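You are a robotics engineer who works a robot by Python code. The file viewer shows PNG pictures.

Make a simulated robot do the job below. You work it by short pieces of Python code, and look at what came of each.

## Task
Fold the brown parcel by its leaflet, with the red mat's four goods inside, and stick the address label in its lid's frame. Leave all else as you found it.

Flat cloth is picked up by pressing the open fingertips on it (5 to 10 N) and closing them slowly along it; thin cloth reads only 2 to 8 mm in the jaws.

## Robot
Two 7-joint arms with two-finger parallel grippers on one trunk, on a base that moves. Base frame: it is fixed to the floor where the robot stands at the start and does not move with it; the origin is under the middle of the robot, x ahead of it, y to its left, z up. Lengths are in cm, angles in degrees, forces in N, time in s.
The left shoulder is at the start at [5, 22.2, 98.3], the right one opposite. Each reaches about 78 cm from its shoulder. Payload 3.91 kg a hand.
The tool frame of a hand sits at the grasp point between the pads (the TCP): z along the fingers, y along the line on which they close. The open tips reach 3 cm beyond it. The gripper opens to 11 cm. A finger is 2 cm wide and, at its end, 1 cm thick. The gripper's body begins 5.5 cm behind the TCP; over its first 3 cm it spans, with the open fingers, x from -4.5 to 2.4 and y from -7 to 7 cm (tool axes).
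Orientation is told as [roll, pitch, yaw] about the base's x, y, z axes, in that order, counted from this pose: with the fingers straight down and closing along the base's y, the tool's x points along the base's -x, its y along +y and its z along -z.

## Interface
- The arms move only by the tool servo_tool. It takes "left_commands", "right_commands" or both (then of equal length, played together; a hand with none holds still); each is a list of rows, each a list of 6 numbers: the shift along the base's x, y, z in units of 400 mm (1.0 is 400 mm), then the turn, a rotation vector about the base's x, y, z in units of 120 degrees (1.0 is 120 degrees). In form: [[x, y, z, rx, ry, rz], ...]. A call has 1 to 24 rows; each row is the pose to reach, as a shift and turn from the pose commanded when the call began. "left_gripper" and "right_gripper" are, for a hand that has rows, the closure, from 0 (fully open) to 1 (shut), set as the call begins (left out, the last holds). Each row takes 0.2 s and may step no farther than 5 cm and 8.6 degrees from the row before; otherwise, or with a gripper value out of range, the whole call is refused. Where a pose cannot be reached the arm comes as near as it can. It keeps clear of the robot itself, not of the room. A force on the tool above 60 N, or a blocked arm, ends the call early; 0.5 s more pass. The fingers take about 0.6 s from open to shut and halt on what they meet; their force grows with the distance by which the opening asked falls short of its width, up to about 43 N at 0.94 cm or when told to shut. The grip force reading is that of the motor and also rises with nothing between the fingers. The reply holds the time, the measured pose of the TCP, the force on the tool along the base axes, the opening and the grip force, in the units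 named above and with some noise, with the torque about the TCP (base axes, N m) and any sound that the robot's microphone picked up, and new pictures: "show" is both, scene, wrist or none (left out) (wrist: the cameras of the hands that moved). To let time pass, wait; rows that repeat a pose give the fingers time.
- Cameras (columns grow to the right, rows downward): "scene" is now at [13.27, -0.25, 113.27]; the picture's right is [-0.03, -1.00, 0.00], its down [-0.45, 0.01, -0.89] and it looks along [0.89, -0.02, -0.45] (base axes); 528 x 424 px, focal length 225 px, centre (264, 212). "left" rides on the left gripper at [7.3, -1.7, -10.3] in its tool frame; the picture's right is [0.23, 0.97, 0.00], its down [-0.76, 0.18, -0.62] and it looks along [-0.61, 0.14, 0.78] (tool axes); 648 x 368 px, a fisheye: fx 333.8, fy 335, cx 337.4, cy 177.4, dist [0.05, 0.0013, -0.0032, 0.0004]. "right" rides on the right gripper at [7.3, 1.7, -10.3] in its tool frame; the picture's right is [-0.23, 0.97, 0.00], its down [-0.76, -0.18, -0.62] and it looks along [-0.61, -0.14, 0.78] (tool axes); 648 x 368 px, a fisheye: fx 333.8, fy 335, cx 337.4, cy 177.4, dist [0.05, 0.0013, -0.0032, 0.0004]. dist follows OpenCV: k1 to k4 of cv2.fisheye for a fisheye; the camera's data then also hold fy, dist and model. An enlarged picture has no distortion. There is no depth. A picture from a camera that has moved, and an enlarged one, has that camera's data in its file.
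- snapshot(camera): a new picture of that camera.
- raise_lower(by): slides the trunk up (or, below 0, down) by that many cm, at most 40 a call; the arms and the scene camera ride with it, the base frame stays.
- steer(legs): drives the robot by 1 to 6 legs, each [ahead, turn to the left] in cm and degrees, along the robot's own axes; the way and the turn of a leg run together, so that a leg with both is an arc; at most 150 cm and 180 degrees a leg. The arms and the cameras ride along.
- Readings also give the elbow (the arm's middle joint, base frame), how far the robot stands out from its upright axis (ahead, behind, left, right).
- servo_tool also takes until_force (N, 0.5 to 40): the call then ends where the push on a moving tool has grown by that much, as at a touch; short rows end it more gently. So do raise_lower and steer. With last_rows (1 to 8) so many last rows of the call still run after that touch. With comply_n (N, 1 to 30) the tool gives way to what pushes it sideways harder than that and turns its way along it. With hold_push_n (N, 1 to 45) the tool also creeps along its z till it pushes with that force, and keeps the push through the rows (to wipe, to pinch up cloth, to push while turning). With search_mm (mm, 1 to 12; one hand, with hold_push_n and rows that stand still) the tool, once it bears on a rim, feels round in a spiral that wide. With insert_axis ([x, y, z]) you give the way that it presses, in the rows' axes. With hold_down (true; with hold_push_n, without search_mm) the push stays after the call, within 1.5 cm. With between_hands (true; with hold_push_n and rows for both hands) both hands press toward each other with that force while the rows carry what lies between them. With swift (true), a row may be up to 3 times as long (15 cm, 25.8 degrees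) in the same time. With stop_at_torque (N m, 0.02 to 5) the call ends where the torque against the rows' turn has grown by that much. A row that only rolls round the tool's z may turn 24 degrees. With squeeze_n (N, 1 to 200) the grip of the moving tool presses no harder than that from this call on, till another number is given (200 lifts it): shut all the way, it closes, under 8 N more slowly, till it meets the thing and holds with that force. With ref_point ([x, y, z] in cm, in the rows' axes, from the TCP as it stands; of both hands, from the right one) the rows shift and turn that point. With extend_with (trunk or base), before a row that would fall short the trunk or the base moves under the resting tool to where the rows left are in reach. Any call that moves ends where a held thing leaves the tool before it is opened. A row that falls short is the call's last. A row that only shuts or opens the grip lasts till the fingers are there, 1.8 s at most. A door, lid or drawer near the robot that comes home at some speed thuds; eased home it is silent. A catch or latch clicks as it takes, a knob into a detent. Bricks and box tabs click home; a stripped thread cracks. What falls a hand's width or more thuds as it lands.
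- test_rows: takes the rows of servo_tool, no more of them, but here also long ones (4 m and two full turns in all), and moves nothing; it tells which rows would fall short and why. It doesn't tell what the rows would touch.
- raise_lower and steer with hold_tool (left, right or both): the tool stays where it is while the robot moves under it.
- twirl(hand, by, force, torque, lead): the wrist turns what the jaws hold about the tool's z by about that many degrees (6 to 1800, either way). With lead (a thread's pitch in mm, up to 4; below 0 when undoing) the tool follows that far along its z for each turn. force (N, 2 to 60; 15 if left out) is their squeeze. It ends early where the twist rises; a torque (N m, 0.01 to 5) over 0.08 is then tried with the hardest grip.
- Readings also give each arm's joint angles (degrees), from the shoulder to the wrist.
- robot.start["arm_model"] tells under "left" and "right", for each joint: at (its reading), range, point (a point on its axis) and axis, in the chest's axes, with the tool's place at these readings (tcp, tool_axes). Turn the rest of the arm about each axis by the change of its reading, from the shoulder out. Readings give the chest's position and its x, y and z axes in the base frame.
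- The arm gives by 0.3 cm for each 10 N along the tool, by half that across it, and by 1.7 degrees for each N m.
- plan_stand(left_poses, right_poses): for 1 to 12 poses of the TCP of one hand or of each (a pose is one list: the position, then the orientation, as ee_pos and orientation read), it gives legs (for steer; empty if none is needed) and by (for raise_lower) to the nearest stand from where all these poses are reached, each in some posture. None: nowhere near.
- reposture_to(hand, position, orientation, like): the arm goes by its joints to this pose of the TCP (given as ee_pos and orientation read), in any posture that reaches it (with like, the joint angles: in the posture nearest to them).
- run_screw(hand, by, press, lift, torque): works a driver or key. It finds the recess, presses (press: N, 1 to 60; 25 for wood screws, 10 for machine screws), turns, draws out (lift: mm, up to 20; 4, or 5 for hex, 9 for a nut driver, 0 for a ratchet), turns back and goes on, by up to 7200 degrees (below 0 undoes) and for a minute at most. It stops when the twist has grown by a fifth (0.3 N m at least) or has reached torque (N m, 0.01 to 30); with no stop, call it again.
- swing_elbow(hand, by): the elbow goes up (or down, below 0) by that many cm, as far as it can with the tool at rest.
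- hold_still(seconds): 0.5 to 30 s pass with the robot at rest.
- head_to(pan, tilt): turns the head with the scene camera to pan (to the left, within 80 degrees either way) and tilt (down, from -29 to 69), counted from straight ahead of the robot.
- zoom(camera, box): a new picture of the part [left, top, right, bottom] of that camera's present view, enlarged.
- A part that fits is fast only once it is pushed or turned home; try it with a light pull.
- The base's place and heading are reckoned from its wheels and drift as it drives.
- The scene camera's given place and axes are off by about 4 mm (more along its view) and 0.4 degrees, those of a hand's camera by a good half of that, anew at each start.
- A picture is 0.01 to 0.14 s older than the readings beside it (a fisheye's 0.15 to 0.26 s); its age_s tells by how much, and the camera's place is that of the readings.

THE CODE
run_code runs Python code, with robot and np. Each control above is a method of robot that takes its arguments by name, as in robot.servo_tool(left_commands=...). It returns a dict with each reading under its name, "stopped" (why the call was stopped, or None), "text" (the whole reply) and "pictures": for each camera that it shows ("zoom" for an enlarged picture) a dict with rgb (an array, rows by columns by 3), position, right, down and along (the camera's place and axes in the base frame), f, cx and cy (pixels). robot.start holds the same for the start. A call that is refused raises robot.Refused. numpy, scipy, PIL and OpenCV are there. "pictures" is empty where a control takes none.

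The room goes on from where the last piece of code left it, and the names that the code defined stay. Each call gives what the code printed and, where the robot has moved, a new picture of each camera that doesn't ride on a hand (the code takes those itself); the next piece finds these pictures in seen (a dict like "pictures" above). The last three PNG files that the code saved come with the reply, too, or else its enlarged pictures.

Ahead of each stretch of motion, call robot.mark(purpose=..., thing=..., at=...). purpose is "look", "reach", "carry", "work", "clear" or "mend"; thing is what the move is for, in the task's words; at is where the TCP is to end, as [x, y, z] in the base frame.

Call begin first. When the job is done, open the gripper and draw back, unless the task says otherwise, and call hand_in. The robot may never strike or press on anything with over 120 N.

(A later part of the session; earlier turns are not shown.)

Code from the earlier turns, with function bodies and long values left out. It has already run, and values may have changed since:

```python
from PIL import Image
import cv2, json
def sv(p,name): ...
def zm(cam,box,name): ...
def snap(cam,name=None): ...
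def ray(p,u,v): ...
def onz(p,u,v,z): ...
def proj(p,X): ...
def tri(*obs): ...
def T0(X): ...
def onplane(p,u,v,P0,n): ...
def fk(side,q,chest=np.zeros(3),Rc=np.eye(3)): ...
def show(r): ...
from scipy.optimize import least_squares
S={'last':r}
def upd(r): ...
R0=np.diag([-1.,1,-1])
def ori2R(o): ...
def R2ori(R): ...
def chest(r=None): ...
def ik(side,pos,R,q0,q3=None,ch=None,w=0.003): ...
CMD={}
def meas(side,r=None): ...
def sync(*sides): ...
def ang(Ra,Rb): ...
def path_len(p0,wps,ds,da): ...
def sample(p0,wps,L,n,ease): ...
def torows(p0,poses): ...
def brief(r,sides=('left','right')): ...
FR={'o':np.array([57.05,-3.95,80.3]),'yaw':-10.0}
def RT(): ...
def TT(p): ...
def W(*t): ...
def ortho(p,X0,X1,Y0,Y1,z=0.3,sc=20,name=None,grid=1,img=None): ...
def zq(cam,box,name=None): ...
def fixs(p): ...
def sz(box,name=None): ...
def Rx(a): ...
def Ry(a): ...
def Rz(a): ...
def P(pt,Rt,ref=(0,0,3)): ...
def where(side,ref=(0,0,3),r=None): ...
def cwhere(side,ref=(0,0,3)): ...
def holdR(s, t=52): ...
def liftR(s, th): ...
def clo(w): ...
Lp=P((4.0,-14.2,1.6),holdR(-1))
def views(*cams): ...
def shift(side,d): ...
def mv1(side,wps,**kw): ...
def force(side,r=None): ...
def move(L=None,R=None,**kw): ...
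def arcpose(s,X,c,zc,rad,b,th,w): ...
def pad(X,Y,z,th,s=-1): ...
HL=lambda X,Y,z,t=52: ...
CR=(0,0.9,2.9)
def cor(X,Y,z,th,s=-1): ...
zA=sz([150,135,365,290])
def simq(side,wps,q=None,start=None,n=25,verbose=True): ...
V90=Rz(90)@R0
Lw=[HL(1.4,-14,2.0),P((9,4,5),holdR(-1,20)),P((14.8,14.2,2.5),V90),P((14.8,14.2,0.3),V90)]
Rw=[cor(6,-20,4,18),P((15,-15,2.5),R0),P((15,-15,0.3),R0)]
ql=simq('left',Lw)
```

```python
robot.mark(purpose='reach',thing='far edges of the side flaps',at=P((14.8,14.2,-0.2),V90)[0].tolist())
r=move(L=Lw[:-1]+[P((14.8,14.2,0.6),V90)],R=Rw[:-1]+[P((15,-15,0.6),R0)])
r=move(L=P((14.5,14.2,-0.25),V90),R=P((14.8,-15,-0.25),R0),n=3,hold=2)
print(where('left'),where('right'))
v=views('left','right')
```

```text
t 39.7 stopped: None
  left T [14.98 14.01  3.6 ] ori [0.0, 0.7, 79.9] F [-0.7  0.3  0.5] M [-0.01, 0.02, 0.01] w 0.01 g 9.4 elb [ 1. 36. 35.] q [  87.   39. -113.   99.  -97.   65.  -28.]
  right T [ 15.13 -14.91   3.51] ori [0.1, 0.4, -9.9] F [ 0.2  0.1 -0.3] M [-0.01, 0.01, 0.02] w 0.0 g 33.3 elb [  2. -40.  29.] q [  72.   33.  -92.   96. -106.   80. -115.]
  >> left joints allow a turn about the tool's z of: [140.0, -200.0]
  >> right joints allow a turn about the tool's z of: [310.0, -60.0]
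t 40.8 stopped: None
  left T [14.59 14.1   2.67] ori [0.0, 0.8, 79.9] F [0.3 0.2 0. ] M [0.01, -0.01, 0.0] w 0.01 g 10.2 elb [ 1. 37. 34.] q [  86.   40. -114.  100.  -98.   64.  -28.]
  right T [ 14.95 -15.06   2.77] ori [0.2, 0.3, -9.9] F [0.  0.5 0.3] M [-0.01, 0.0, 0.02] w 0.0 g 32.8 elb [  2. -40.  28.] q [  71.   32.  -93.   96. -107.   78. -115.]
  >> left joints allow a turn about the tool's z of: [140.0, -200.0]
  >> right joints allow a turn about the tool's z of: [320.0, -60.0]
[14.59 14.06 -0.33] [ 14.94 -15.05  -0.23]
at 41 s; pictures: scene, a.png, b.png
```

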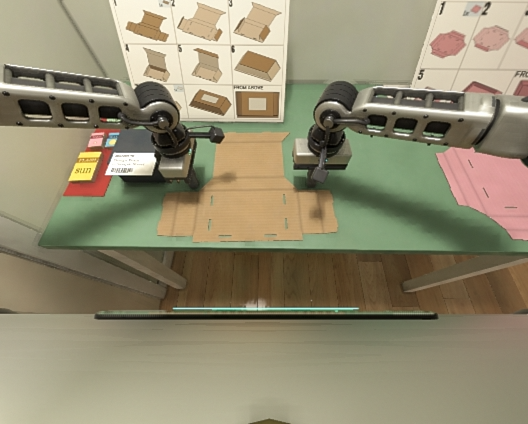

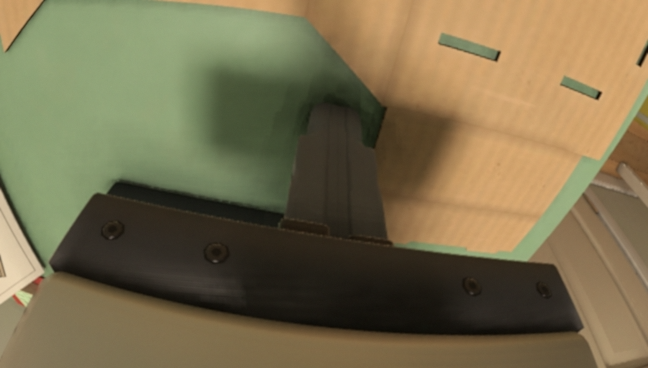

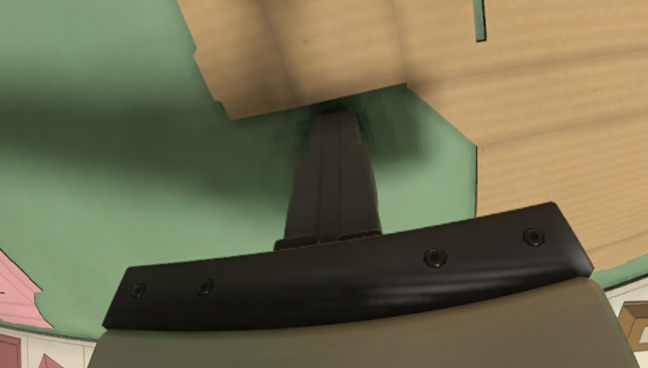

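```python
robot.mark(purpose='work',thing='draw the blank over the table edge',at=P((8.0,14.2,-0.4),V90)[0].tolist())
r=move(L=[P((14.2,14.2,-0.42),V90),P((7.85,14.2,-0.42),V90)],R=[P((14.5,-15,-0.33),R0),P((8.0,-15,-0.33),R0)],n=10,hold=1)
print(where('left'),where('right'))
zA=sz([150,135,365,290]); ortho(zA,-10,30,-23,23,0.05,22,'a.png');
```

```text
t 43.4 stopped: None
  left T [ 8.24 14.2   2.8 ] ori [-0.6, 0.5, 79.9] F [5.3 0.  4.8] M [0.04, -0.11, -0.04] w 0.01 g 10.4 elb [-1. 39. 35.] q [  86.   45. -116.  114. -106.   64.  -16.]
  right T [  8.04 -14.85   2.74] ori [-0.2, 0.2, -9.9] F [ 0.6 -0.2  1.1] M [0.01, -0.02, 0.01] w 0.0 g 33.3 elb [  0. -42.  28.] q [  68.   37.  -95.  111. -113.   80. -103.]
  >> left joints allow a turn about the tool's z of: [160.0, -190.0]
  >> right joints allow a turn about the tool's z of: [300.0, -70.0]
[ 8.27 14.18 -0.2 ] [  8.03 -14.86  -0.26]
at 43 s; pictures: scene, a.png
```

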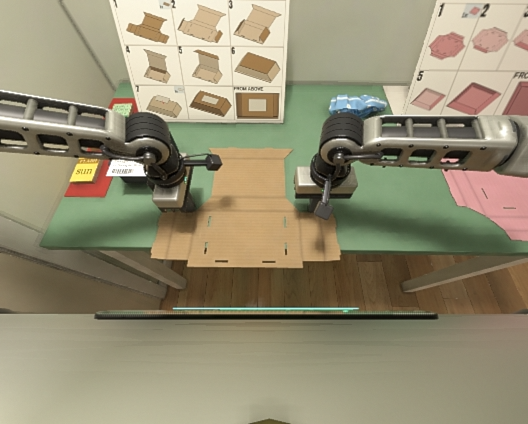

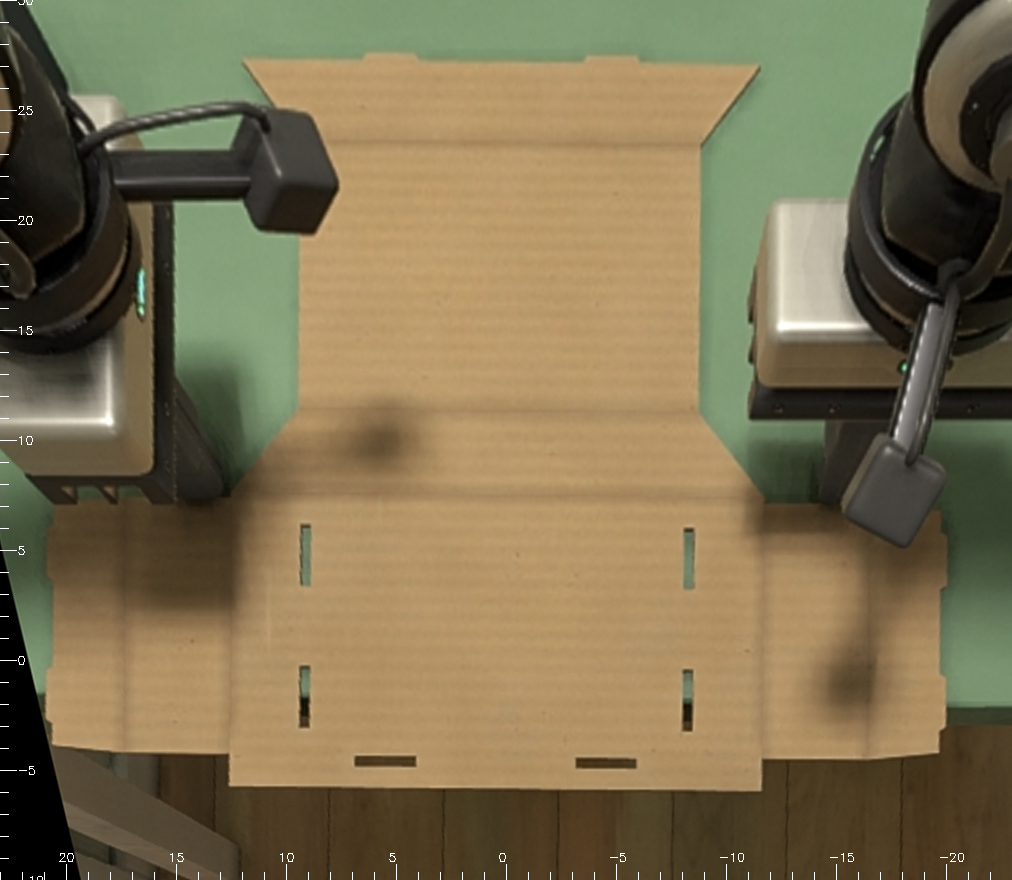

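```python
FRT=dict(o=FR['o']+np.array([0,0,-0.22]),yaw=FR['yaw'])
FR['o']=W(-5.83,0.37,-0.22); FR['yaw']=-10.5
print(cwhere('left'),cwhere('right'))
Lw=[P((14.0,13.8,1.5),V90),P((10,0,4.5),holdR(-1,25)),HL(7.0,-13.2,2.4),HL(7.0,-14.1,1.3),HL(7.0,-14.1,0.1)]
Rw=[P((14.1,-15.4,1.5),R0),cor(7,-20,3.2,20),cor(2.3,-21.2,1.6,35),cor(2.2,-21.0,-0.8,35),cor(2.2,-19.9,-1.6,35)]
simq('left',Lw);simq('right',Rw)
robot.mark(purpose='reach',thing='underside of the right side flap',at=Rw[-1][0].tolist())
r=move(L=Lw[:3],R=Rw[:3])
r=move(L=Lw[3:],R=Rw[3:],n=5,hold=1)
print(where('left'),where('right',CR))
v=views('left','right')
```

```text
[13.56 13.95 -0.2 ] [ 13.96 -15.25  -0.11]
left q [  58.   28. -103.  109. -126.   23.   -2.] elbow [ 5. 31. 22.] max|Y| 38.3 min z 22.3 err 0.0
right q [  50.   76.  -99.  127. -102.   32. -137.] elbow [-10. -54.  31.] max|Y| 55.1 min z 28.3 err 0.0
t 45.9 stopped: None
  left T [  7.06 -10.87   4.21] ori [-0.1, 52.6, 79.2] F [1.4 0.5 0.1] M [-0.01, 0.02, -0.02] w 0.01 g 10.4 elb [ 5. 32. 23.] q [  60.   30. -102.  113. -125.   24.   -1.]
  right T [  2.39 -23.53   3.43] ori [34.7, -0.1, -10.3] F [-0.3 -0.1  0.2] M [0.0, -0.02, 0.02] w 0.0 g 33.4 elb [-12. -55.  33.] q [  52.   82.  -95.  132.  -96.   36. -141.]
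  >> left joints allow a turn about the tool's z of: [220.0, -220.0]
  >> right joints allow a turn about the tool's z of: [310.0, -30.0]
t 47.4 stopped: None
  left T [  7.21 -12.02   2.8 ] ori [-0.8, 53.9, 78.3] F [ 0.   0.  15.2] M [-0.26, 0.06, 0.01] w 0.01 g 10.0 elb [ 5. 31. 22.] q [  58.   28. -103.  110. -126.   22.   -3.]
  right T [  2.17 -22.18   0.35] ori [35.0, 0.0, -10.3] F [ 0.1  0.7 -0.3] M [0.01, 0.0, 0.01] w 0.0 g 32.7 elb [-10. -54.  31.] q [  49.   76.  -97.  127. -101.   32. -138.]
  >> left joints allow a turn about the tool's z of: [220.0, -220.0]
  >> right joints allow a turn about the tool's z of: [310.0, -30.0]
[  7.2  -14.44   1.03] [  2.16 -19.78  -1.51]
at 47 s; pictures: scene, a.png, b.png
```

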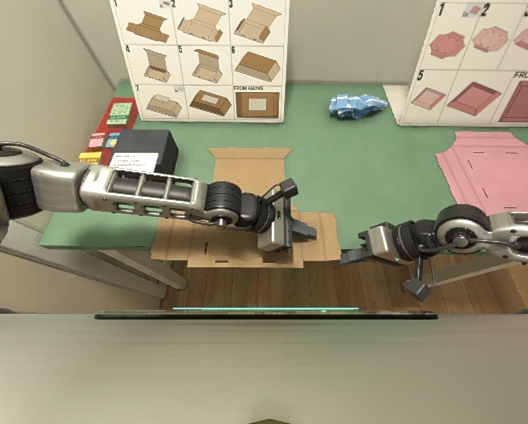

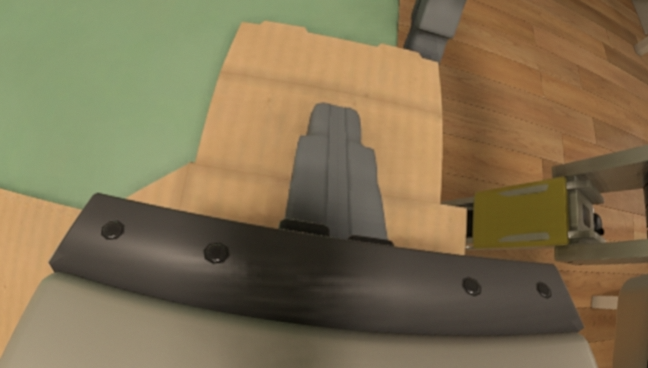

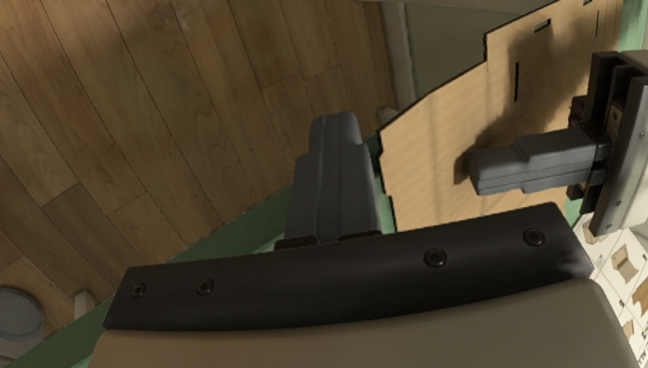

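```python
def arcc(X,b,rad,th,s=-1,c=16.8,zc=0.15,off=0.15):
    b_=np.radians(b)
    return cor(X,s*(c+rad*np.cos(b_)+off*np.sin(b_)),zc+rad*np.sin(b_)-off*np.cos(b_),th,s)
Rw=[cor(2.2,-19.3,-1.3,35),cor(2.2,-19.0,0,35),cor(2.4,-18.6,1.4,35),arcc(2.8,55,2.4,35),arcc(3.2,70,2.4,35)]
robot.mark(purpose='work',thing='fold the right end panel (step 2)',at=Rw[-1][0].tolist())
r=move(R=Rw,n=10,hold=2)
print(where('right',CR),force('left'))
v=views('left','right')
z2=sz([295,195,375,275],'c.png')
```

```text
t 49.9 stopped: None
  right T [  2.99 -20.13   4.  ] ori [34.6, 0.3, -10.2] F [-3.8 -3.2 -5.9] M [-0.15, 0.08, 0.09] w 0.0 g 32.9 elb [ -9. -54.  31.] q [  52.   75.  -93.  133. -103.   39. -129.]
  >> right joints allow a turn about the tool's z of: [300.0, -40.0]
[  2.96 -17.75   2.12] [ 0.59  1.23 16.8 ]
at 50 s; pictures: scene, a.png, b.png, c.png
```

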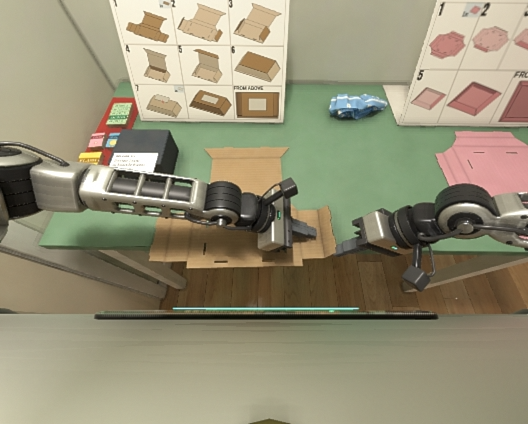

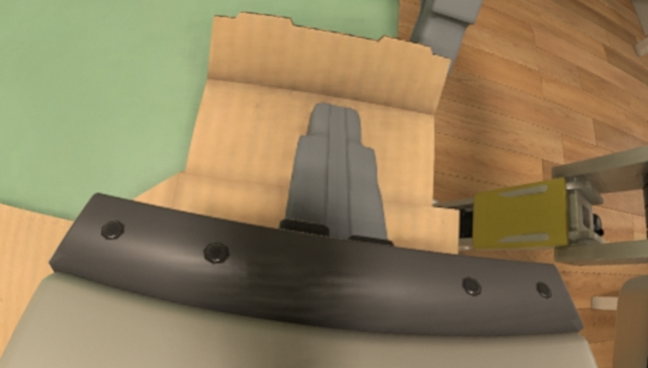

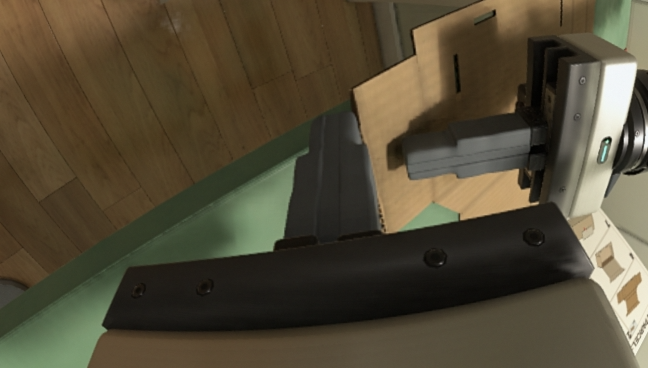

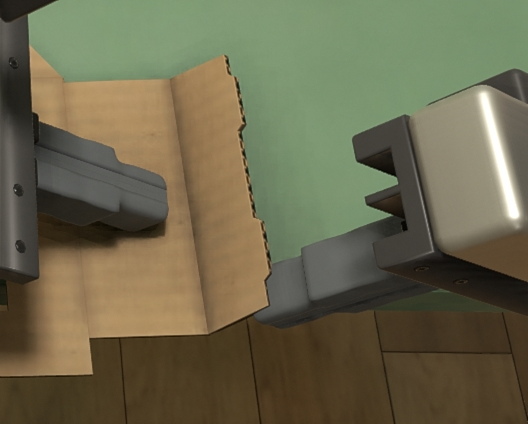

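```python
TH=0.25
G=dict(c0=12.0,l1=4.78,l2=3.14,tab=0.33,slot=8.67,xb=13.3,lb=3.72,ll=12.1,lf=3.72,hz=0.125)
B=dict(x=0,y=0,yaw=0,R0=0,R1=0,L0=0,L1=0,b0=0,b1=0,b2=0,pitch=0)
def bp(B,part,u,v,h=TH):
    "point of the blank in the frame; side parts: u along X, v from its crease; back parts: u along Y, v from its crease; h from underside"
    hz=G['hz']; n=h-hz
    if part=='base': p=np.array([v,u,h])
    elif part[0] in 'RL':
        s=-1 if part[0]=='R' else 1; a=np.radians(B[part[0]+'0']); o=np.array([G['c0'],hz])
        if part[1]=='1': o=o+G['l1']*np.array([np.cos(a),np.sin(a)]); a+=np.radians(B[part[0]+'1'])
        q=o+v*np.array([np.cos(a),np.sin(a)])+n*np.array([-np.sin(a),np.cos(a)]); p=np.array([u,s*q[0],q[1]])
    else:
        k=int(part[1]); o=np.array([G['xb'],hz]); a=np.radians(B['b0'])
        for i,l in zip(range(k),(G['lb'],G['ll'])):
            o=o+l*np.array([np.cos(a),np.sin(a)]); a+=np.radians(B['b%d'%(i+1)])
        q=o+v*np.array([np.cos(a),np.sin(a)])+n*np.array([-np.sin(a),np.cos(a)]); p=np.array([q[0],u,q[1]])
    return Rz(B['yaw'])@p+np.array([B['x'],B['y'],B.get('z',0)])
def outl():
    O=[('base',[(-12,0),(12,0),(12,G['xb']),(-12,G['xb'])])]
    for s in (-1,1):
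        for x0,x1 in ((2.72,5.47),(9.12,11.87)): O.append(('base',[(s*8.45,x0),(s*8.9,x0),(s*8.9,x1),(s*8.45,x1)]))
        O.append(('base',[(s*3.6,0.97),(s*6.4,0.97),(s*6.4,1.45),(s*3.6,1.45)]))
    l2,t=G['l2'],G['l2']+G['tab']
    for k in 'RL':
        O.append((k+'0',[(1.47,0),(1.47,G['l1']),(13.05,G['l1']),(13.05,0)]))
        O.append((k+'1',[(1.47,0),(1.75,l2),(2.85,l2),(3.05,t),(5.2,t),(5.4,l2),(9.15,l2),(9.35,t),(11.5,t),(11.7,l2),(12.78,l2),(13.05,0)]))
    O.append(('b0',[(-12,0),(12,0),(9.07,G['lb']),(-9.07,G['lb'])]))
    O.append(('b1',[(-9.07,0),(9.07,0),(9.07,G['ll']),(-9.07,G['ll'])]))
    lf=G['lf'];t=lf+0.33
    O.append(('b2',[(-9.07,0),(9.07,0),(11.7,lf),(6.3,lf),(6.1,t),(3.9,t),(3.7,lf),(-3.7,lf),(-3.9,t),(-6.1,t),(-6.3,lf),(-11.7,lf)]))
    return O
def overlay(p,B,name=None,h=TH,up=1):
    im=np.ascontiguousarray(p['rgb']).copy()
    if up!=1: im=cv2.resize(im,None,fx=up,fy=up,interpolation=cv2.INTER_CUBIC)
    for part,poly in outl():
        pts=[]
        for a_,b_ in zip(poly,poly[1:]+poly[:1]):
            for t in np.linspace(0,1,6)[:-1]: pts.append(W(bp(B,part,a_[0]+(b_[0]-a_[0])*t,a_[1]+(b_[1]-a_[1])*t,h)))
        pts=np.array(pts)
        if ((pts-p['position'])@p['along']).min()<0.5: continue
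        uv=proj(p,pts)*up
        cv2.polylines(im,[np.round(uv*16).astype(np.int32)],True,(0,255,255) if part[1]!='1' else (255,0,255),1,cv2.LINE_AA,4)
    if name: Image.fromarray(im).save(name)
    return im
def fit(B,keys,obs):
    def f(x):
        b=dict(B); b.update(zip(keys,x))
        return np.concatenate([(proj(p,W(bp(b,*pt)))[0]-uv)*np.linalg.norm(W(bp(b,*pt))-p['position'])/p['f'] for p,pt,uv in obs])
    s=least_squares(f,[B.get(k,0) for k in keys]); B.update(zip(keys,s.x))
    print({k:round(float(B[k]),2) for k in keys},'res',np.abs(s.fun).max().round(2))
zA=sz([145,135,365,290]); 
B['R1']=55
fit(B,['x','y','yaw','R0','R1'],[(z2,('base',-12,0),(92,374)),(z2,('R0',1.47,0),(90,337)),(z2,('R0',1.47,G['l1']),(207,333)),(z2,('R0',13.05,G['l1']),(171,79)),(z2,('R0',13.05,0),(64,81)),(z2,('R1',1.75,G['l2']),(267,307)),(z2,('R1',12.78,G['l2']),(224,55))])
overlay(zA,B,'a.png',up=1.7);overlay(z2,B,'b.png');overlay(v['left'],B,'c.png',up=1.5);
```

```text
{'x': 0.02, 'y': 0.02, 'yaw': 1.57, 'R0': 1.19, 'R1': 54.28} res 0.06
at 50 s; pictures: a.png, b.png, c.png
```

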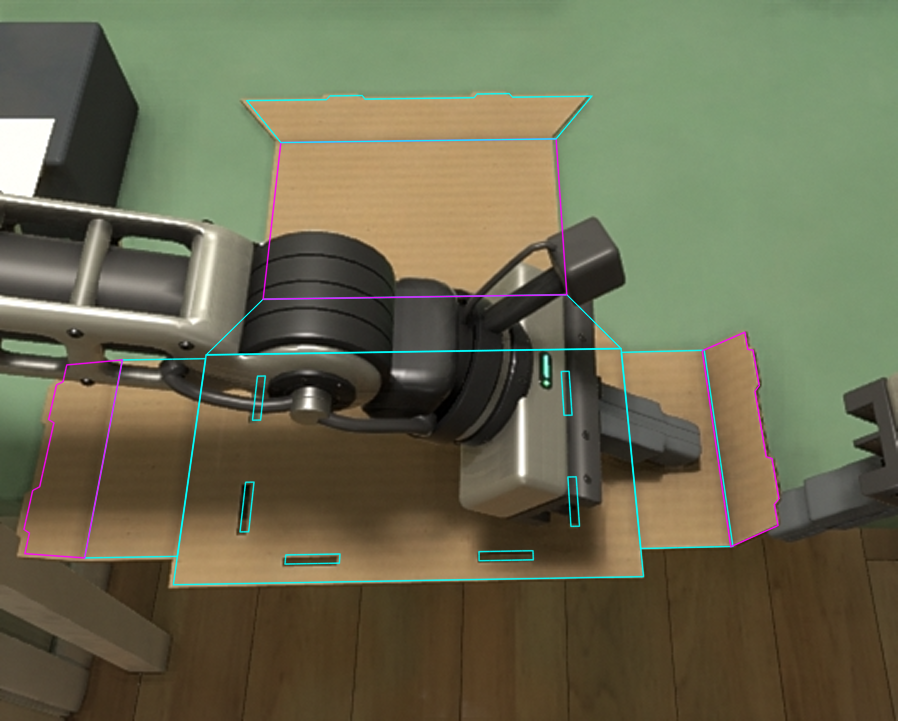

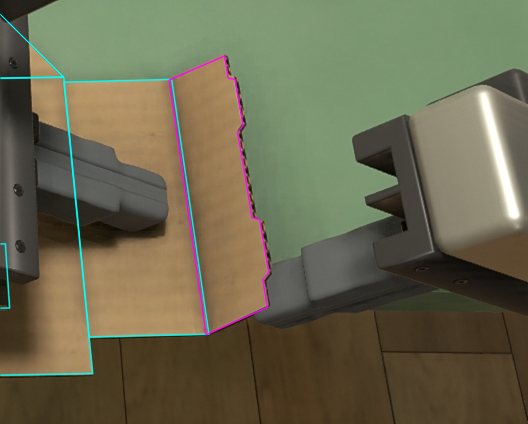

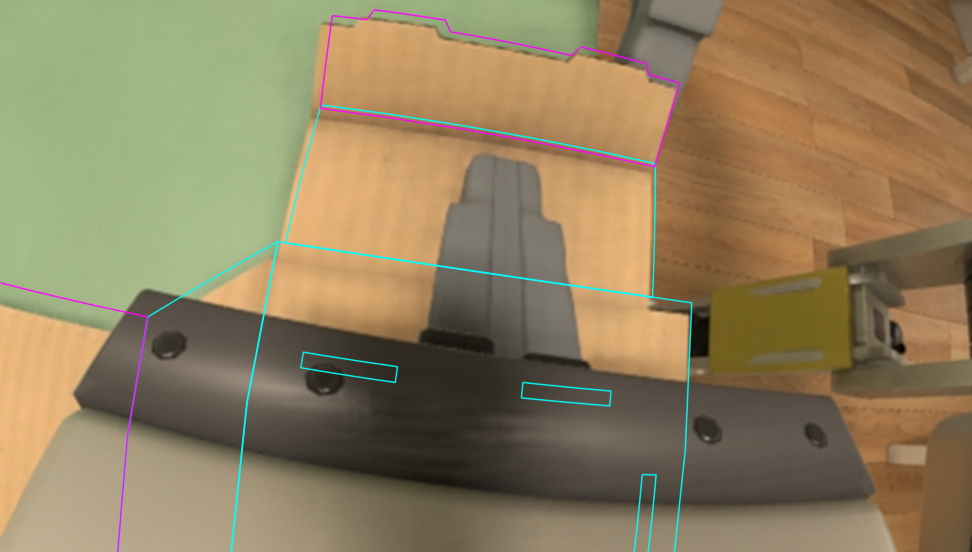

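```python
FR['o']=FR['o']+np.array([0,0,0.2]); FRT['o']=FRT['o']+np.array([0,0,0.2])
TIP=(0,0,2.8)
def cor(X,Y,z,th,s=-1): return P((X,Y,z),liftR(s,th),(0,-s*0.88,2.68))
CR=(0,0.88,2.68)
def HP(s,X,Y,z,t=52): return P((X,Y,z),holdR(s,t),TIP)
zA=sz([145,135,365,290]); 
fit(B,['x','y','yaw','R0','R1'],[(z2,('base',-12,0),(92,374)),(z2,('R0',1.47,0),(90,337)),(z2,('R0',1.47,G['l1']),(207,333)),(z2,('R0',13.05,G['l1']),(171,79)),(z2,('R0',13.05,0),(64,81)),(z2,('R1',1.75,G['l2']),(267,307)),(z2,('R1',12.78,G['l2']),(224,55)),(zA,('base',12,0),(170/1.7,587/1.7)),(zA,('b2',11.7,G['lf']),(241/1.7,100/1.7))])
print(cwhere('left',TIP),where('left',TIP),cwhere('right',CR),where('right',CR))
Xc=cwhere('right',CR)[0]
Rw=[arcc(Xc,b,rad,th,c=16.7) for b,rad,th in [(72,2.3,35),(85,2.35,34),(100,2.4,32),(112,2.45,30),(127,2.45,28)]]
robot.mark(purpose='work',thing='fold the right end panel (step 2)',at=Rw[-1][0].tolist())
r=move(L=shift('left',(0,0.15,-0.4)),n=1,quiet=True)
r=move(R=Rw,n=9,hold=2)
print(where('right',CR),force('left'))
v=views('left','right')
z2=sz([295,195,375,275],'c.png')
```

```text
{'x': -0.12, 'y': 0.04, 'yaw': 1.89, 'R0': 0.06, 'R1': 54.5} res 0.09
[  7.   -13.94   0.02] [  7.18 -14.3    0.9 ] [  3.2  -17.9    2.32] [  2.97 -17.89   2.09]
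t 52.9 stopped: None
  right T [  3.09 -17.52   4.16] ori [27.6, 0.4, -9.9] F [-3.3 -5.  -0.4] M [-0.13, 0.05, 0.08] w 0.0 g 32.7 elb [ -6. -52.  29.] q [  56.   67.  -94.  135. -115.   50. -111.]
  >> right joints allow a turn about the tool's z of: [290.0, -80.0]
[  3.06 -15.5    2.19] [ 0.06  0.21 22.5 ]
at 53 s; pictures: scene, a.png, b.png, c.png
```

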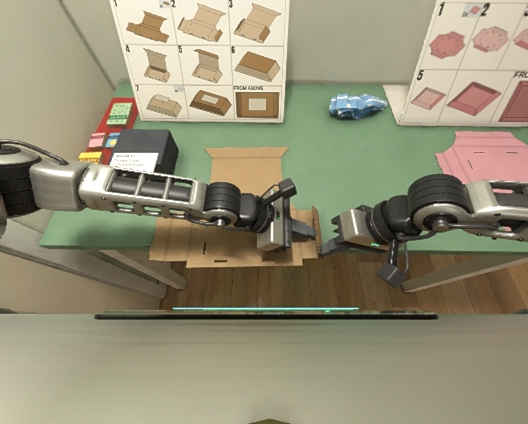

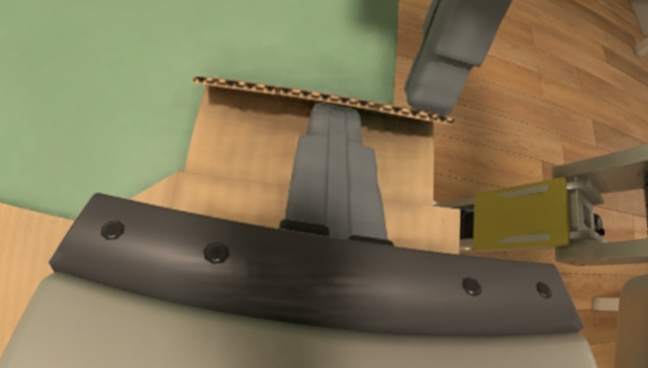

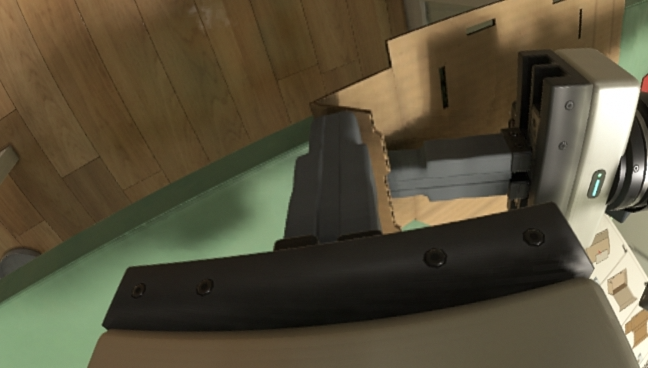

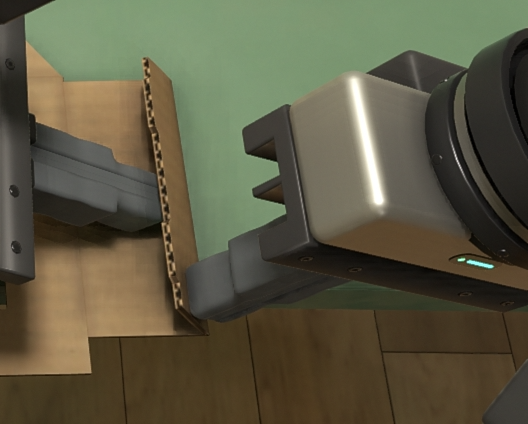

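```python
fit(B,['R1'],[(z2,('R1',1.75,G['l2']),(174,310)),(z2,('R1',12.78,G['l2']),(143,58))])
robot.mark(purpose='reach',thing='middle of the right end panel',at=arcc(7.2,70,2.6,28,c=16.7)[0].tolist())
r=move(R=[arcc(3.0,100,2.5,28,c=16.7),arcc(3.0,75,2.6,28,c=16.7),arcc(3.4,60,2.8,28,c=16.7),arcc(7.2,60,2.8,28,c=16.7)],n=6)
z2=sz([295,195,375,275],'c.png');v=views('left','right')
```

```text
{'R1': 122.24} res 0.11
t 54.5 stopped: None
  right T [  7.27 -20.18   4.56] ori [28.1, 0.3, -10.0] F [-0.4  0.1 -0.7] M [-0.03, 0.02, 0.0] w 0.0 g 32.6 elb [ -6. -53.  30.] q [  59.   69.  -92.  128. -102.   49. -124.]
  >> right joints allow a turn about the tool's z of: [300.0, -50.0]
at 55 s; pictures: scene, c.png, a.png, b.png
```

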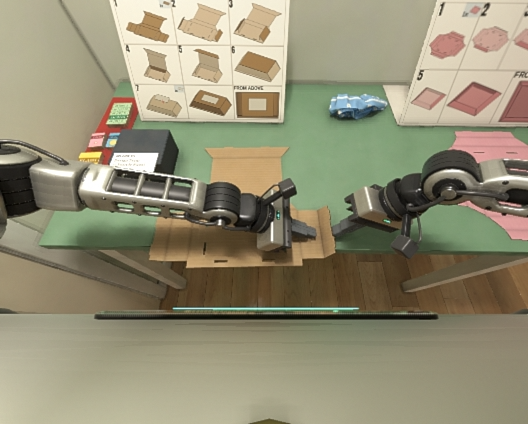

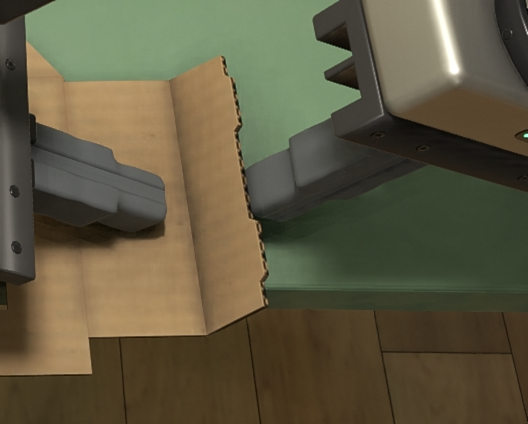

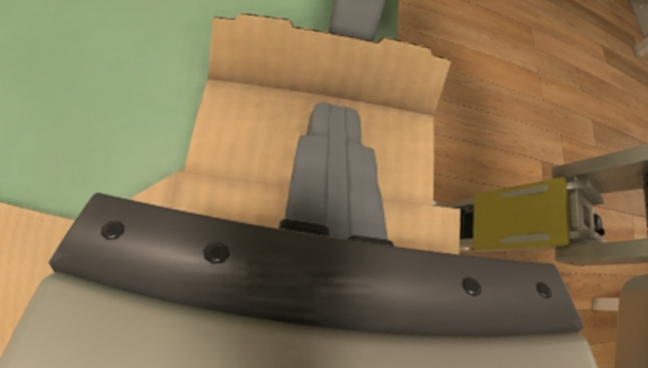

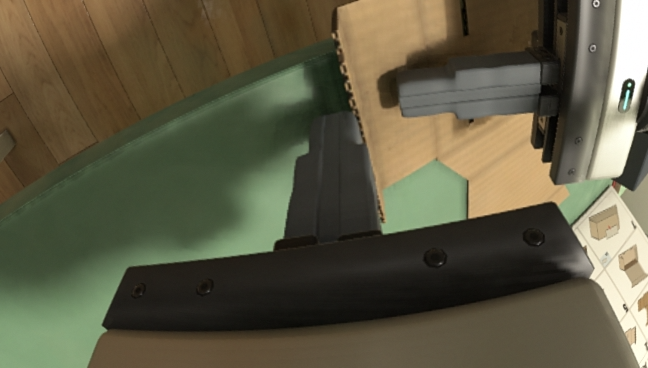

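```python
robot.mark(purpose='work',thing='hold the floor panel down',at=HP(-1,7.2,-10.2,0.1)[0].tolist())
r=move(L=[HP(-1,7.0,-14.0,1.4),HP(-1,7.1,-12,1.8),HP(-1,7.1,-10.2,1.3),HP(-1,7.1,-10.0,-0.05)],n=6)
Rw=[arcc(7.2,b,rad,th,c=16.65) for b,rad,th in [(75,2.55,28),(90,2.5,26),(110,2.45,22),(130,2.4,16),(150,2.35,9),(165,2.3,4)]]
move(R=Rw,test=True)
robot.mark(purpose='work',thing='fold the right end panel (step 2)',at=Rw[-1][0].tolist())
r=move(R=Rw,n=11,hold=2)
print(where('right',CR),force('left'))
v=views('left','right')
z2=sz([295,195,375,275],'c.png')
```

```text
t 56.0 stopped: None
  left T [ 7.42 -7.92  2.64] ori [-1.0, 53.7, 78.3] F [ 0.2 -1.1 16. ] M [-0.32, 0.05, 0.0] w 0.01 g 10.8 elb [ 5. 34. 24.] q [  62.   35. -108.  113. -120.   17.   -7.]
  >> left joints allow a turn about the tool's z of: [210.0, -230.0]
every row is in reach
t 58.7 stopped: None
  right T [  7.15 -15.35   3.8 ] ori [4.7, -0.1, -9.9] F [0.2 0.9 4.9] M [0.04, 0.01, -0.05] w 0.0 g 33.0 elb [  4. -45.  27.] q [  65.   44.  -96.  127. -118.   78.  -94.]
  >> right joints allow a turn about the tool's z of: [290.0, -100.0]
[  7.15 -14.25   1.2 ] [-0.16 -0.23 14.6 ]
at 59 s; pictures: scene, a.png, b.png, c.png
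```

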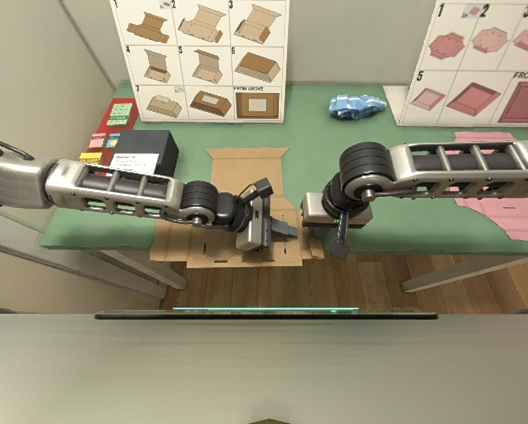

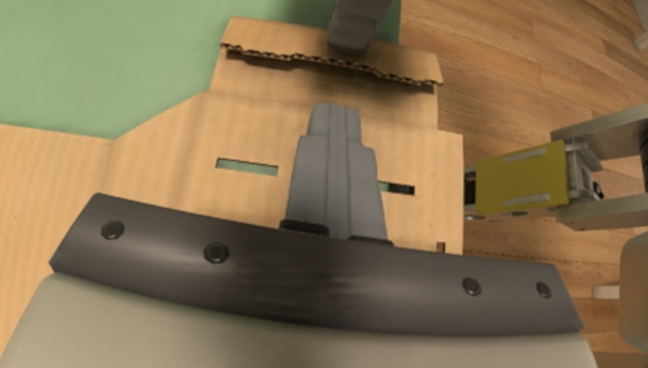

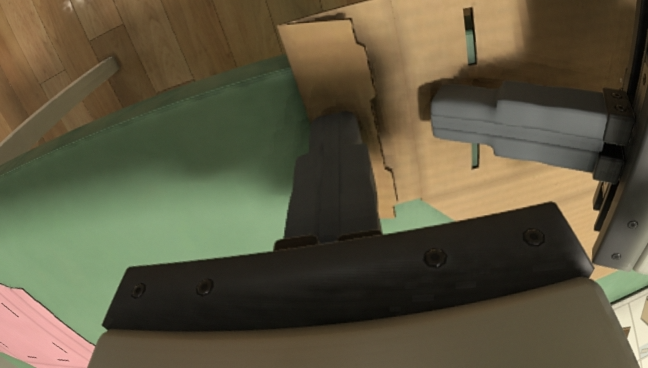

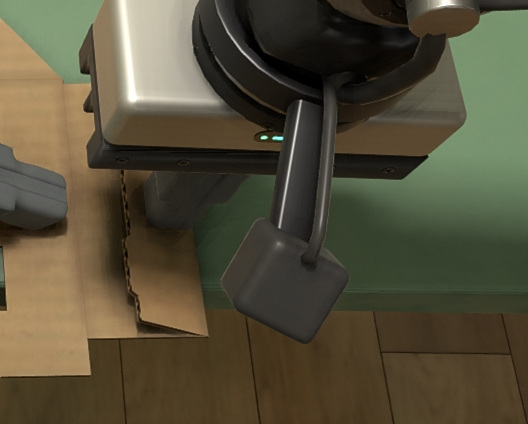

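```python
fit(B,['R1'],[(z2,('R1',1.75,G['l2']),(138,325))])
r=move(R=cor(7.2,-14.3,0.3,1),n=4,hold=4)
print(where('right',CR))
v=views('left')
robot.mark(purpose='clear',thing='right end panel',at=cor(7.2,-17,6,5)[0].tolist())
r=move(R=[arcc(7.2,150,2.4,3,c=16.65),arcc(7.2,120,2.6,5,c=16.65),arcc(7.2,95,3.0,5,c=16.65),cor(7.2,-17.8,5.5,3)],n=6)
z2=sz([295,195,375,275],'c.png');pl=snap('left','b.png')
```

```text
{'R1': 158.57} res 0.07
t 60.4 stopped: None
  right T [  7.13 -14.95   3.51] ori [1.1, 0.4, -10.2] F [-3.6 -4.5 16.9] M [0.07, 0.08, 0.04] w 0.0 g 32.2 elb [  5. -44.  27.] q [  65.   41.  -96.  126. -118.   82.  -92.]
  >> right joints allow a turn about the tool's z of: [290.0, -90.0]
[  7.11 -14.02   0.85]
t 62.1 stopped: None
  right T [  7.28 -18.63   8.16] ori [3.1, 0.0, -10.1] F [0.3 0.6 0.4] M [-0.01, -0.01, 0.01] w 0.0 g 33.4 elb [  2. -48.  30.] q [  70.   52.  -92.  133. -111.   82.  -98.]
  >> right joints allow a turn about the tool's z of: [280.0, -80.0]
at 62 s; pictures: scene, a.png, c.png, b.png
```

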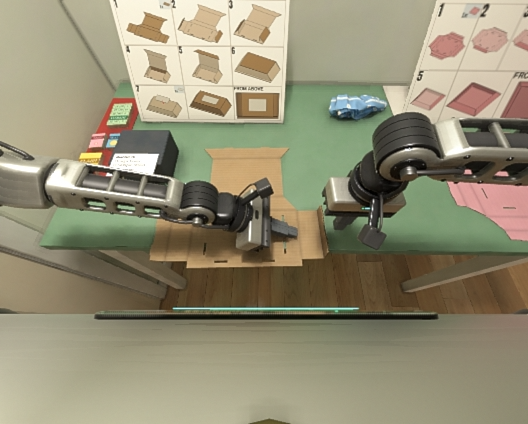

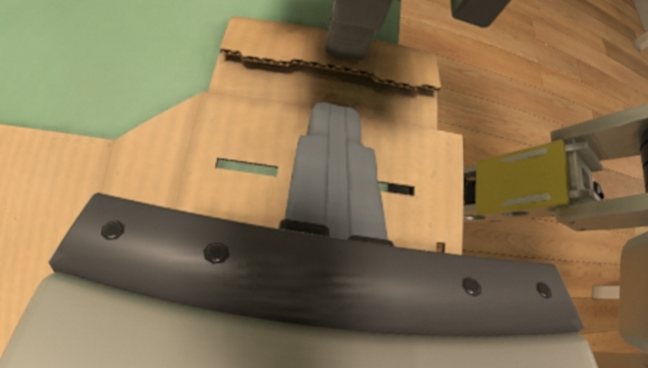

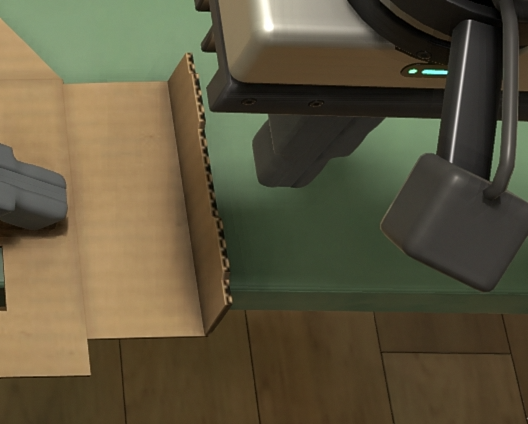

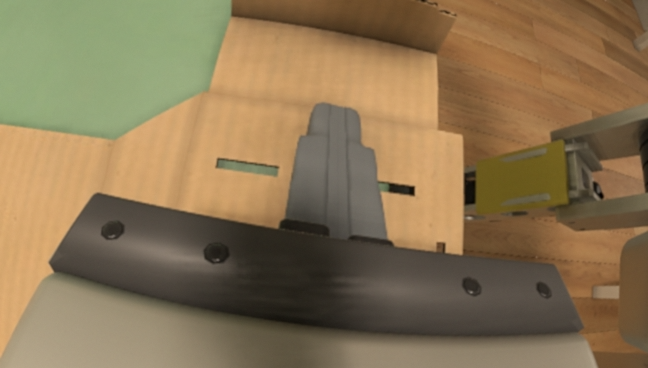

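```python
fit(B,['x','y','yaw','R1'],[(z2,('base',-12,0),(90,375)),(z2,('R0',1.47,0),(88,339)),(z2,('R0',1.47,G['l1']),(205,335)),(z2,('R0',13.05,G['l1']),(168,81)),(z2,('R0',13.05,0),(63,83)),(z2,('R1',1.75,G['l2']),(226,303)),(z2,('R1',12.78,G['l2']),(186,54))])
print([bp(B,'L1',u,v_).round(2) for u,v_ in ((1.47,0),(13.05,0),(1.75,3.14))],TT(chest()[0]))
q=S['last']['left_joint angles']
for name,pp in (('start35',cor(2.2,19.5,-1.5,35,1)),('mid',cor(5,16.5,2.6,28,1)),('end',cor(7.2,14.3,0.8,2,1)),('wall',cor(7.2,9,1.5,-10,1))):
    for zz in (40,30,22,16,10):
        o=ik('left',pp[0],pp[1],[50,40,-70,125,-120,70,-110],zz+80.3,w=0.0005); print(name,zz,o[0].round(),round(o[1],2),TT(o[3]).round())
```

```text
{'x': -0.07, 'y': 0.1, 'yaw': 1.69, 'R1': 86.36} res 0.1
[array([ 0.91, 16.92,  0.25]), array([12.48, 17.26,  0.25]), array([ 1.09, 20.06,  0.25])] [-22.34  -3.73  37.02]
start35 40 [  96.   81. -147.  121.  -72.   28. -169.] 0.0 [-12.  48.  36.]
start35 30 [ -16.   79.  -26.  121.  -86.   45. -163.] 0.0 [-18.  48.  30.]
start35 22 [ -29.   57.   -0.  121.  -98.   67. -164.] 0.0 [-24.  44.  22.]
start35 16 [ -27.   40.    9.  121. -106.   85. -168.] 0.0 [-26.  38.  16.]
start35 10 [ -24.   28.   14.  121. -113.   96. -172.] 0.01 [-26.  33.  12.]
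mid 40 [ 107.   73. -147.  129.  -90.   34. -138.] 0.0 [-8. 47. 38.]
mid 30 [  20.   78.  -51.  129.  -98.   54. -140.] 0.0 [-14.  47.  30.]
mid 22 [ -10.   61.  -13.  129. -105.   74. -144.] 0.0 [-18.  44.  22.]
mid 16 [ -13.   45.   -2.  129. -111.   89. -149.] 0.0 [-21.  40.  16.]
mid 10 [ -12.   24.    8.  129. -123.  109. -159.] 0.0 [-21.  31.  10.]
end 40 [ 101.   44. -139.  129. -111.   52.  -93.] 0.0 [ 4. 39. 40.]
end 30 [  68.   57. -100.  129. -117.   75. -104.] 0.0 [-1. 42. 30.]
end 22 [  35.   54.  -63.  129. -124.   91. -114.] 0.0 [-6. 42. 22.]
end 16 [  17.   44.  -41.  129. -133.  104. -124.] 0.0 [-10.  38.  16.]
end 10 [   6.   30.  -25.  129. -145.  115. -138.] 0.0 [-13.  33.  11.]
wall 40 [  99.   23. -131.  124. -103.   65.  -79.] 0.0 [10. 29. 40.]
wall 30 [  75.   35. -106.  124. -113.   88.  -87.] 0.0 [ 7. 34. 30.]
wall 22 [  53.   36.  -82.  124. -124.  104.  -96.] 0.0 [ 3. 35. 22.]
wall 16 [  37.   32.  -66.  124. -134.  115. -105.] 0.0 [-1. 33. 17.]
wall 10 [  37.   32.  -66.  124. -134.  115. -105.] 0.02 [-1. 33. 17.]
at 62 s; pictures: none, as the robot has not moved
```

```python
def simq(side,wps,q=None,start=None,n=25,verbose=True):
    q=np.array(q if q is not None else S['last'][side+'_joint angles'],float); start=start or CMD[side]
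    wps=[wps] if isinstance(wps,tuple) else wps
    Ls=path_len(start,wps,1,3); err=0; E=[]; ea=0
    for p,Rm in sample(start,wps,Ls,n,False):
        q,e1,e2,el=ik(side,p,Rm,q,w=0.001); E.append(TT(el)); err=max(err,e1); ea=max(ea,e2)
    E=np.array(E)
    if verbose: print(side,'q',q.round(),'elbow',E[-1].round(),'outermost',E[np.abs(E[:,1]).argmax()].round(),'min z',E[:,2].min().round(1),'err',round(err,2),round(ea,1))
    return q
up=HP(-1,7.1,-9.5,2.5)
Lw=[P((5,8,7),Rx(-42)@Rz(55)@R0,TIP),cor(2.2,20.5,3.0,32,1),cor(2.0,21.3,-0.6,32,1),cor(2.0,20.0,-1.5,32,1)]
for zz in (16,13,11):
    o=ik('left',up[0],up[1],S['last']['left_joint angles'],zz+80.3,w=0.0005); print(zz,o[0].round(),TT(o[3]).round())
    q=simq('left',Lw,q=o[0],start=up)
    q=simq('left',[cor(2,19,0,32,1),cor(5,16.5,2.6,28,1),cor(7.2,14.3,0.8,2,1)],q=q,start=Lw[-1])
    q=simq('left',[cor(7.2,18,5,10,1),cor(2,18,-1,30,1),cor(7,12,5,15,1),cor(7.2,9,1.5,-10,1)],q=q,start=cor(7.2,14.3,0.8,2,1))
Rw=[P((7.2,-8,8),Rx(15)@Rz(-30)@R0,TIP),HP(1,6.8,8,4.5,45),HP(1,6.8,14.0,1.8)]
simq('right',Rw);
```

```text
16 [  33.   36.  -71.  116. -116.   44.  -28.] [-4. 34. 16.]
left q [  29.   85.  -74.  123.  -86.   38. -159.] elbow [-15.  48.  33.] outermost [-17.  48.  36.] min z 17.0 err 0.0 0.0
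left q [  45.   56.  -74.  129. -122.   86. -111.] elbow [-4. 42. 25.] outermost [-15.  48.  34.] min z 24.6 err 0.0 0.0
left q [  53.   36.  -82.  124. -124.  104.  -96.] elbow [ 3. 35. 22.] outermost [-14.  48.  32.] min z 22.1 err 0.0 0.0
13 [  22.   32.  -59.  116. -118.   53.  -34.] [-7. 33. 13.]
left q [  12.   84.  -56.  123.  -87.   39. -159.] elbow [-16.  48.  33.] outermost [-16.  48.  36.] min z 13.9 err 0.0 0.0
left q [  34.   53.  -61.  129. -125.   92. -115.] elbow [-6. 41. 22.] outermost [-16.  48.  33.] min z 21.6 err 0.0 0.0
left q [  44.   34.  -72.  124. -129.  111. -101.] elbow [ 0. 34. 19.] outermost [-15.  48.  31.] min z 18.8 err 0.0 0.0
11 [  15.   27.  -50.  116. -120.   60.  -38.] [-9. 31. 11.]
left q [  -2.   83.  -41.  123.  -88.   42. -159.] elbow [-17.  48.  32.] outermost [-16.  48.  36.] min z 11.8 err 0.0 0.0
left q [  26.   50.  -52.  129. -128.   97. -118.] elbow [-8. 40. 19.] outermost [-16.  48.  32.] min z 19.4 err 0.0 0.0
left q [  37.   32.  -66.  124. -134.  115. -105.] elbow [-1. 33. 17.] outermost [-16.  48.  30.] min z 16.7 err 0.0 0.0
right q [  37.   15.  -78.  103. -130.   45.  -14.] elbow [  1. -31.  14.] outermost [  2. -47.  30.] min z 13.8 err 0.0 0.0
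at 62 s; pictures: none, as the robot has not moved
```

```python
def jpath(side,q0,q1,n=10):
    c,Rc=chest()
    for t in np.linspace(0,1,n+1):
        q=np.array(q0)*(1-t)+np.array(q1)*t; p,Rm,pts=fk(side,q,c,Rc)
        body=[TT(p+Rm@np.array(x)) for x in [(a_,b_,-5.5) for a_ in (-4.5,2.4) for b_ in (-6.5,6.5)]+[(9,-1.7,-10.3)]]
        print(round(t,1),'tip',TT(p+Rm@np.array(TIP)).round(1),'minbody z',min(b_[2] for b_ in body).round(1),'wrist',TT(pts[5]).round(),'elbow',TT(pts[3]).round())
up=HP(-1,7.1,-8.5,3.0)
q0=simq('left',up)
pre=cor(2.0,21.0,3.0,30,1)
for zz in (16,13):
    o=ik('left',pre[0],pre[1],[-20,35,5,122,-110,88,-160],zz+80.3,w=0.0005); print(o[0].round(),TT(o[3]).round()); 
    jpath('left',q0,o[0])
    q=simq('left',[cor(2.0,21.0,-0.6,30,1),cor(2.0,19.8,-1.6,30,1)],q=o[0],start=pre)
    q=simq('left',[cor(2,19,0,30,1),cor(5,16.5,2.6,28,1),cor(7.2,14.3,0.8,2,1)],q=q,start=cor(2.0,19.8,-1.6,30,1))
    q=simq('left',[cor(7.2,18,5,3,1),cor(7.2,17,0.5,3,1),cor(7,12,5,0,1),cor(7.2,9,1.5,-10,1)],q=q,start=cor(7.2,14.3,0.8,2,1))
```

```text
left q [  65.   38. -108.  118. -119.   20.   -6.] elbow [ 4. 36. 26.] outermost [ 4. 36. 26.] min z 24.2 err 0.0 0.0
[ -26.   40.   16.  129. -107.   95. -161.] [-26.  38.  16.]
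0.0 tip [ 7.1 -8.5  3. ] minbody z 4.6 wrist [ 7.  9. 16.] elbow [ 4. 36. 26.]
0.1 tip [ 7.3 -9.9  4.8] minbody z 5.1 wrist [ 7.  8. 18.] elbow [ 3. 36. 23.]
0.2 tip [  8.  -10.    6.2] minbody z 5.6 wrist [ 7.  8. 19.] elbow [ 0. 36. 21.]
0.3 tip [ 9.  -9.   7.2] minbody z 6.0 wrist [ 8.  9. 20.] elbow [-2. 36. 18.]
0.4 tip [10.  -6.8  7.6] minbody z 6.2 wrist [ 8. 11. 20.] elbow [-5. 36. 16.]
0.5 tip [10.7 -3.6  7.2] minbody z 6.1 wrist [ 8. 14. 21.] elbow [-8. 36. 15.]
0.6 tip [10.8  0.6  6.4] minbody z 5.8 wrist [ 8. 17. 21.] elbow [-12.  37.  14.]
0.7 tip [10.1  5.3  5.1] minbody z 5.5 wrist [ 8. 21. 20.] elbow [-15.  37.  14.]
0.8 tip [ 8.4 10.6  3.9] minbody z 5.4 wrist [ 6. 25. 20.] elbow [-19.  37.  14.]
0.9 tip [ 5.6 16.1  2.9] minbody z 5.7 wrist [ 4. 29. 21.] elbow [-22.  38.  15.]
1.0 tip [ 2.  21.7  2.5] minbody z 6.4 wrist [ 2. 33. 21.] elbow [-26.  38.  16.]
left q [ -26.   37.    9.  124. -113.   90. -166.] elbow [-26.  37.  15.] outermost [-26.  38.  16.] min z 14.9 err 0.0 0.0
left q [   7.   32.  -27.  129. -143.  114. -136.] elbow [-13.  34.  12.] outermost [-25.  37.  15.] min z 11.7 err 0.0 0.0
left q [  37.   32.  -66.  124. -134.  115. -105.] elbow [-1. 33. 17.] outermost [-13.  37.  14.] min z 11.9 err 0.0 0.0
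[ -22.   31.   19.  129. -112.  104. -165.] [-26.  34.  13.]
0.0 tip [ 7.1 -8.5  3. ] minbody z 4.6 wrist [ 7.  9. 16.] elbow [ 4. 36. 26.]
0.1 tip [  7.3 -10.3   5. ] minbody z 5.3 wrist [ 7.  7. 18.] elbow [ 3. 35. 23.]
0.2 tip [  8.  -10.9   6.9] minbody z 6.2 wrist [ 7.  7. 20.] elbow [ 1. 35. 20.]
0.3 tip [  9.2 -10.2   8.3] minbody z 7.0 wrist [ 8.  8. 21.] elbow [-1. 35. 18.]
0.4 tip [10.5 -8.2  9. ] minbody z 7.5 wrist [ 9.  9. 22.] elbow [-4. 35. 16.]
0.5 tip [11.5 -5.   8.9] minbody z 7.7 wrist [ 9. 12. 22.] elbow [-7. 34. 14.]
0.6 tip [11.9 -0.8  8. ] minbody z 7.6 wrist [ 9. 16. 22.] elbow [-11.  34.  13.]
0.7 tip [11.4  4.2  6.6] minbody z 7.2 wrist [ 9. 20. 22.] elbow [-14.  34.  12.]
0.8 tip [9.6 9.8 4.9] minbody z 6.7 wrist [ 7. 24. 21.] elbow [-18.  34.  12.]
0.9 tip [ 6.5 15.8  3.4] minbody z 6.3 wrist [ 5. 28. 21.] elbow [-22.  34.  12.]
1.0 tip [ 2.  21.7  2.5] minbody z 6.4 wrist [ 2. 33. 21.] elbow [-26.  34.  13.]
left q [ -24.   28.   13.  124. -118.   98. -170.] elbow [-27.  33.  12.] outermost [-26.  34.  13.] min z 12.4 err 0.0 0.0
left q [   6.   30.  -25.  129. -145.  115. -138.] elbow [-13.  33.  11.] outermost [-26.  33.  12.] min z 10.4 err 0.0 0.0
left q [  37.   32.  -66.  124. -134.  115. -105.] elbow [-1. 33. 17.] outermost [-13.  37.  14.] min z 11.7 err 0.0 0.0
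at 62 s; pictures: none, as the robot has not moved
```

```python
def repose(side,pp,like):
    r=upd(robot.reposture_to(hand=side,position=[float(x) for x in pp[0]],orientation=[float(x) for x in R2ori(pp[1])],like=[float(x) for x in like]))
    if r['stopped']: sync(side)
    else: CMD[side]=pp
    brief(r,(side,)); return r
pre=cor(2.0,21.2,3.0,30,1)
o=ik('left',pre[0],pre[1],[-20,35,5,122,-110,88,-160],14+80.3,w=0.0005)
robot.mark(purpose='reach',thing='underside of the left side flap',at=pre[0].tolist())
r=move(L=[HP(-1,7.1,-9.8,1.3),up],n=2,ease=False,quiet=True)
r=repose('left',pre,o[0])
print(where('left',(0,-0.88,2.68)))
zA=sz([135,135,365,290]); overlay(zA,B,'a.png',up=1.7);
```

```text
t 67.0 stopped: None
  left T [ 1.88 23.26  4.89] ori [-30.1, -0.2, -10.8] F [ 0.5  0.1 -0.2] M [-0.01, 0.03, -0.02] w 0.01 g 9.7 elb [-26.  37.  15.] q [ -25.   38.   18.  129. -107.   98. -163.]
[ 1.88 21.15  3.01]
at 67 s; pictures: scene, a.png
```

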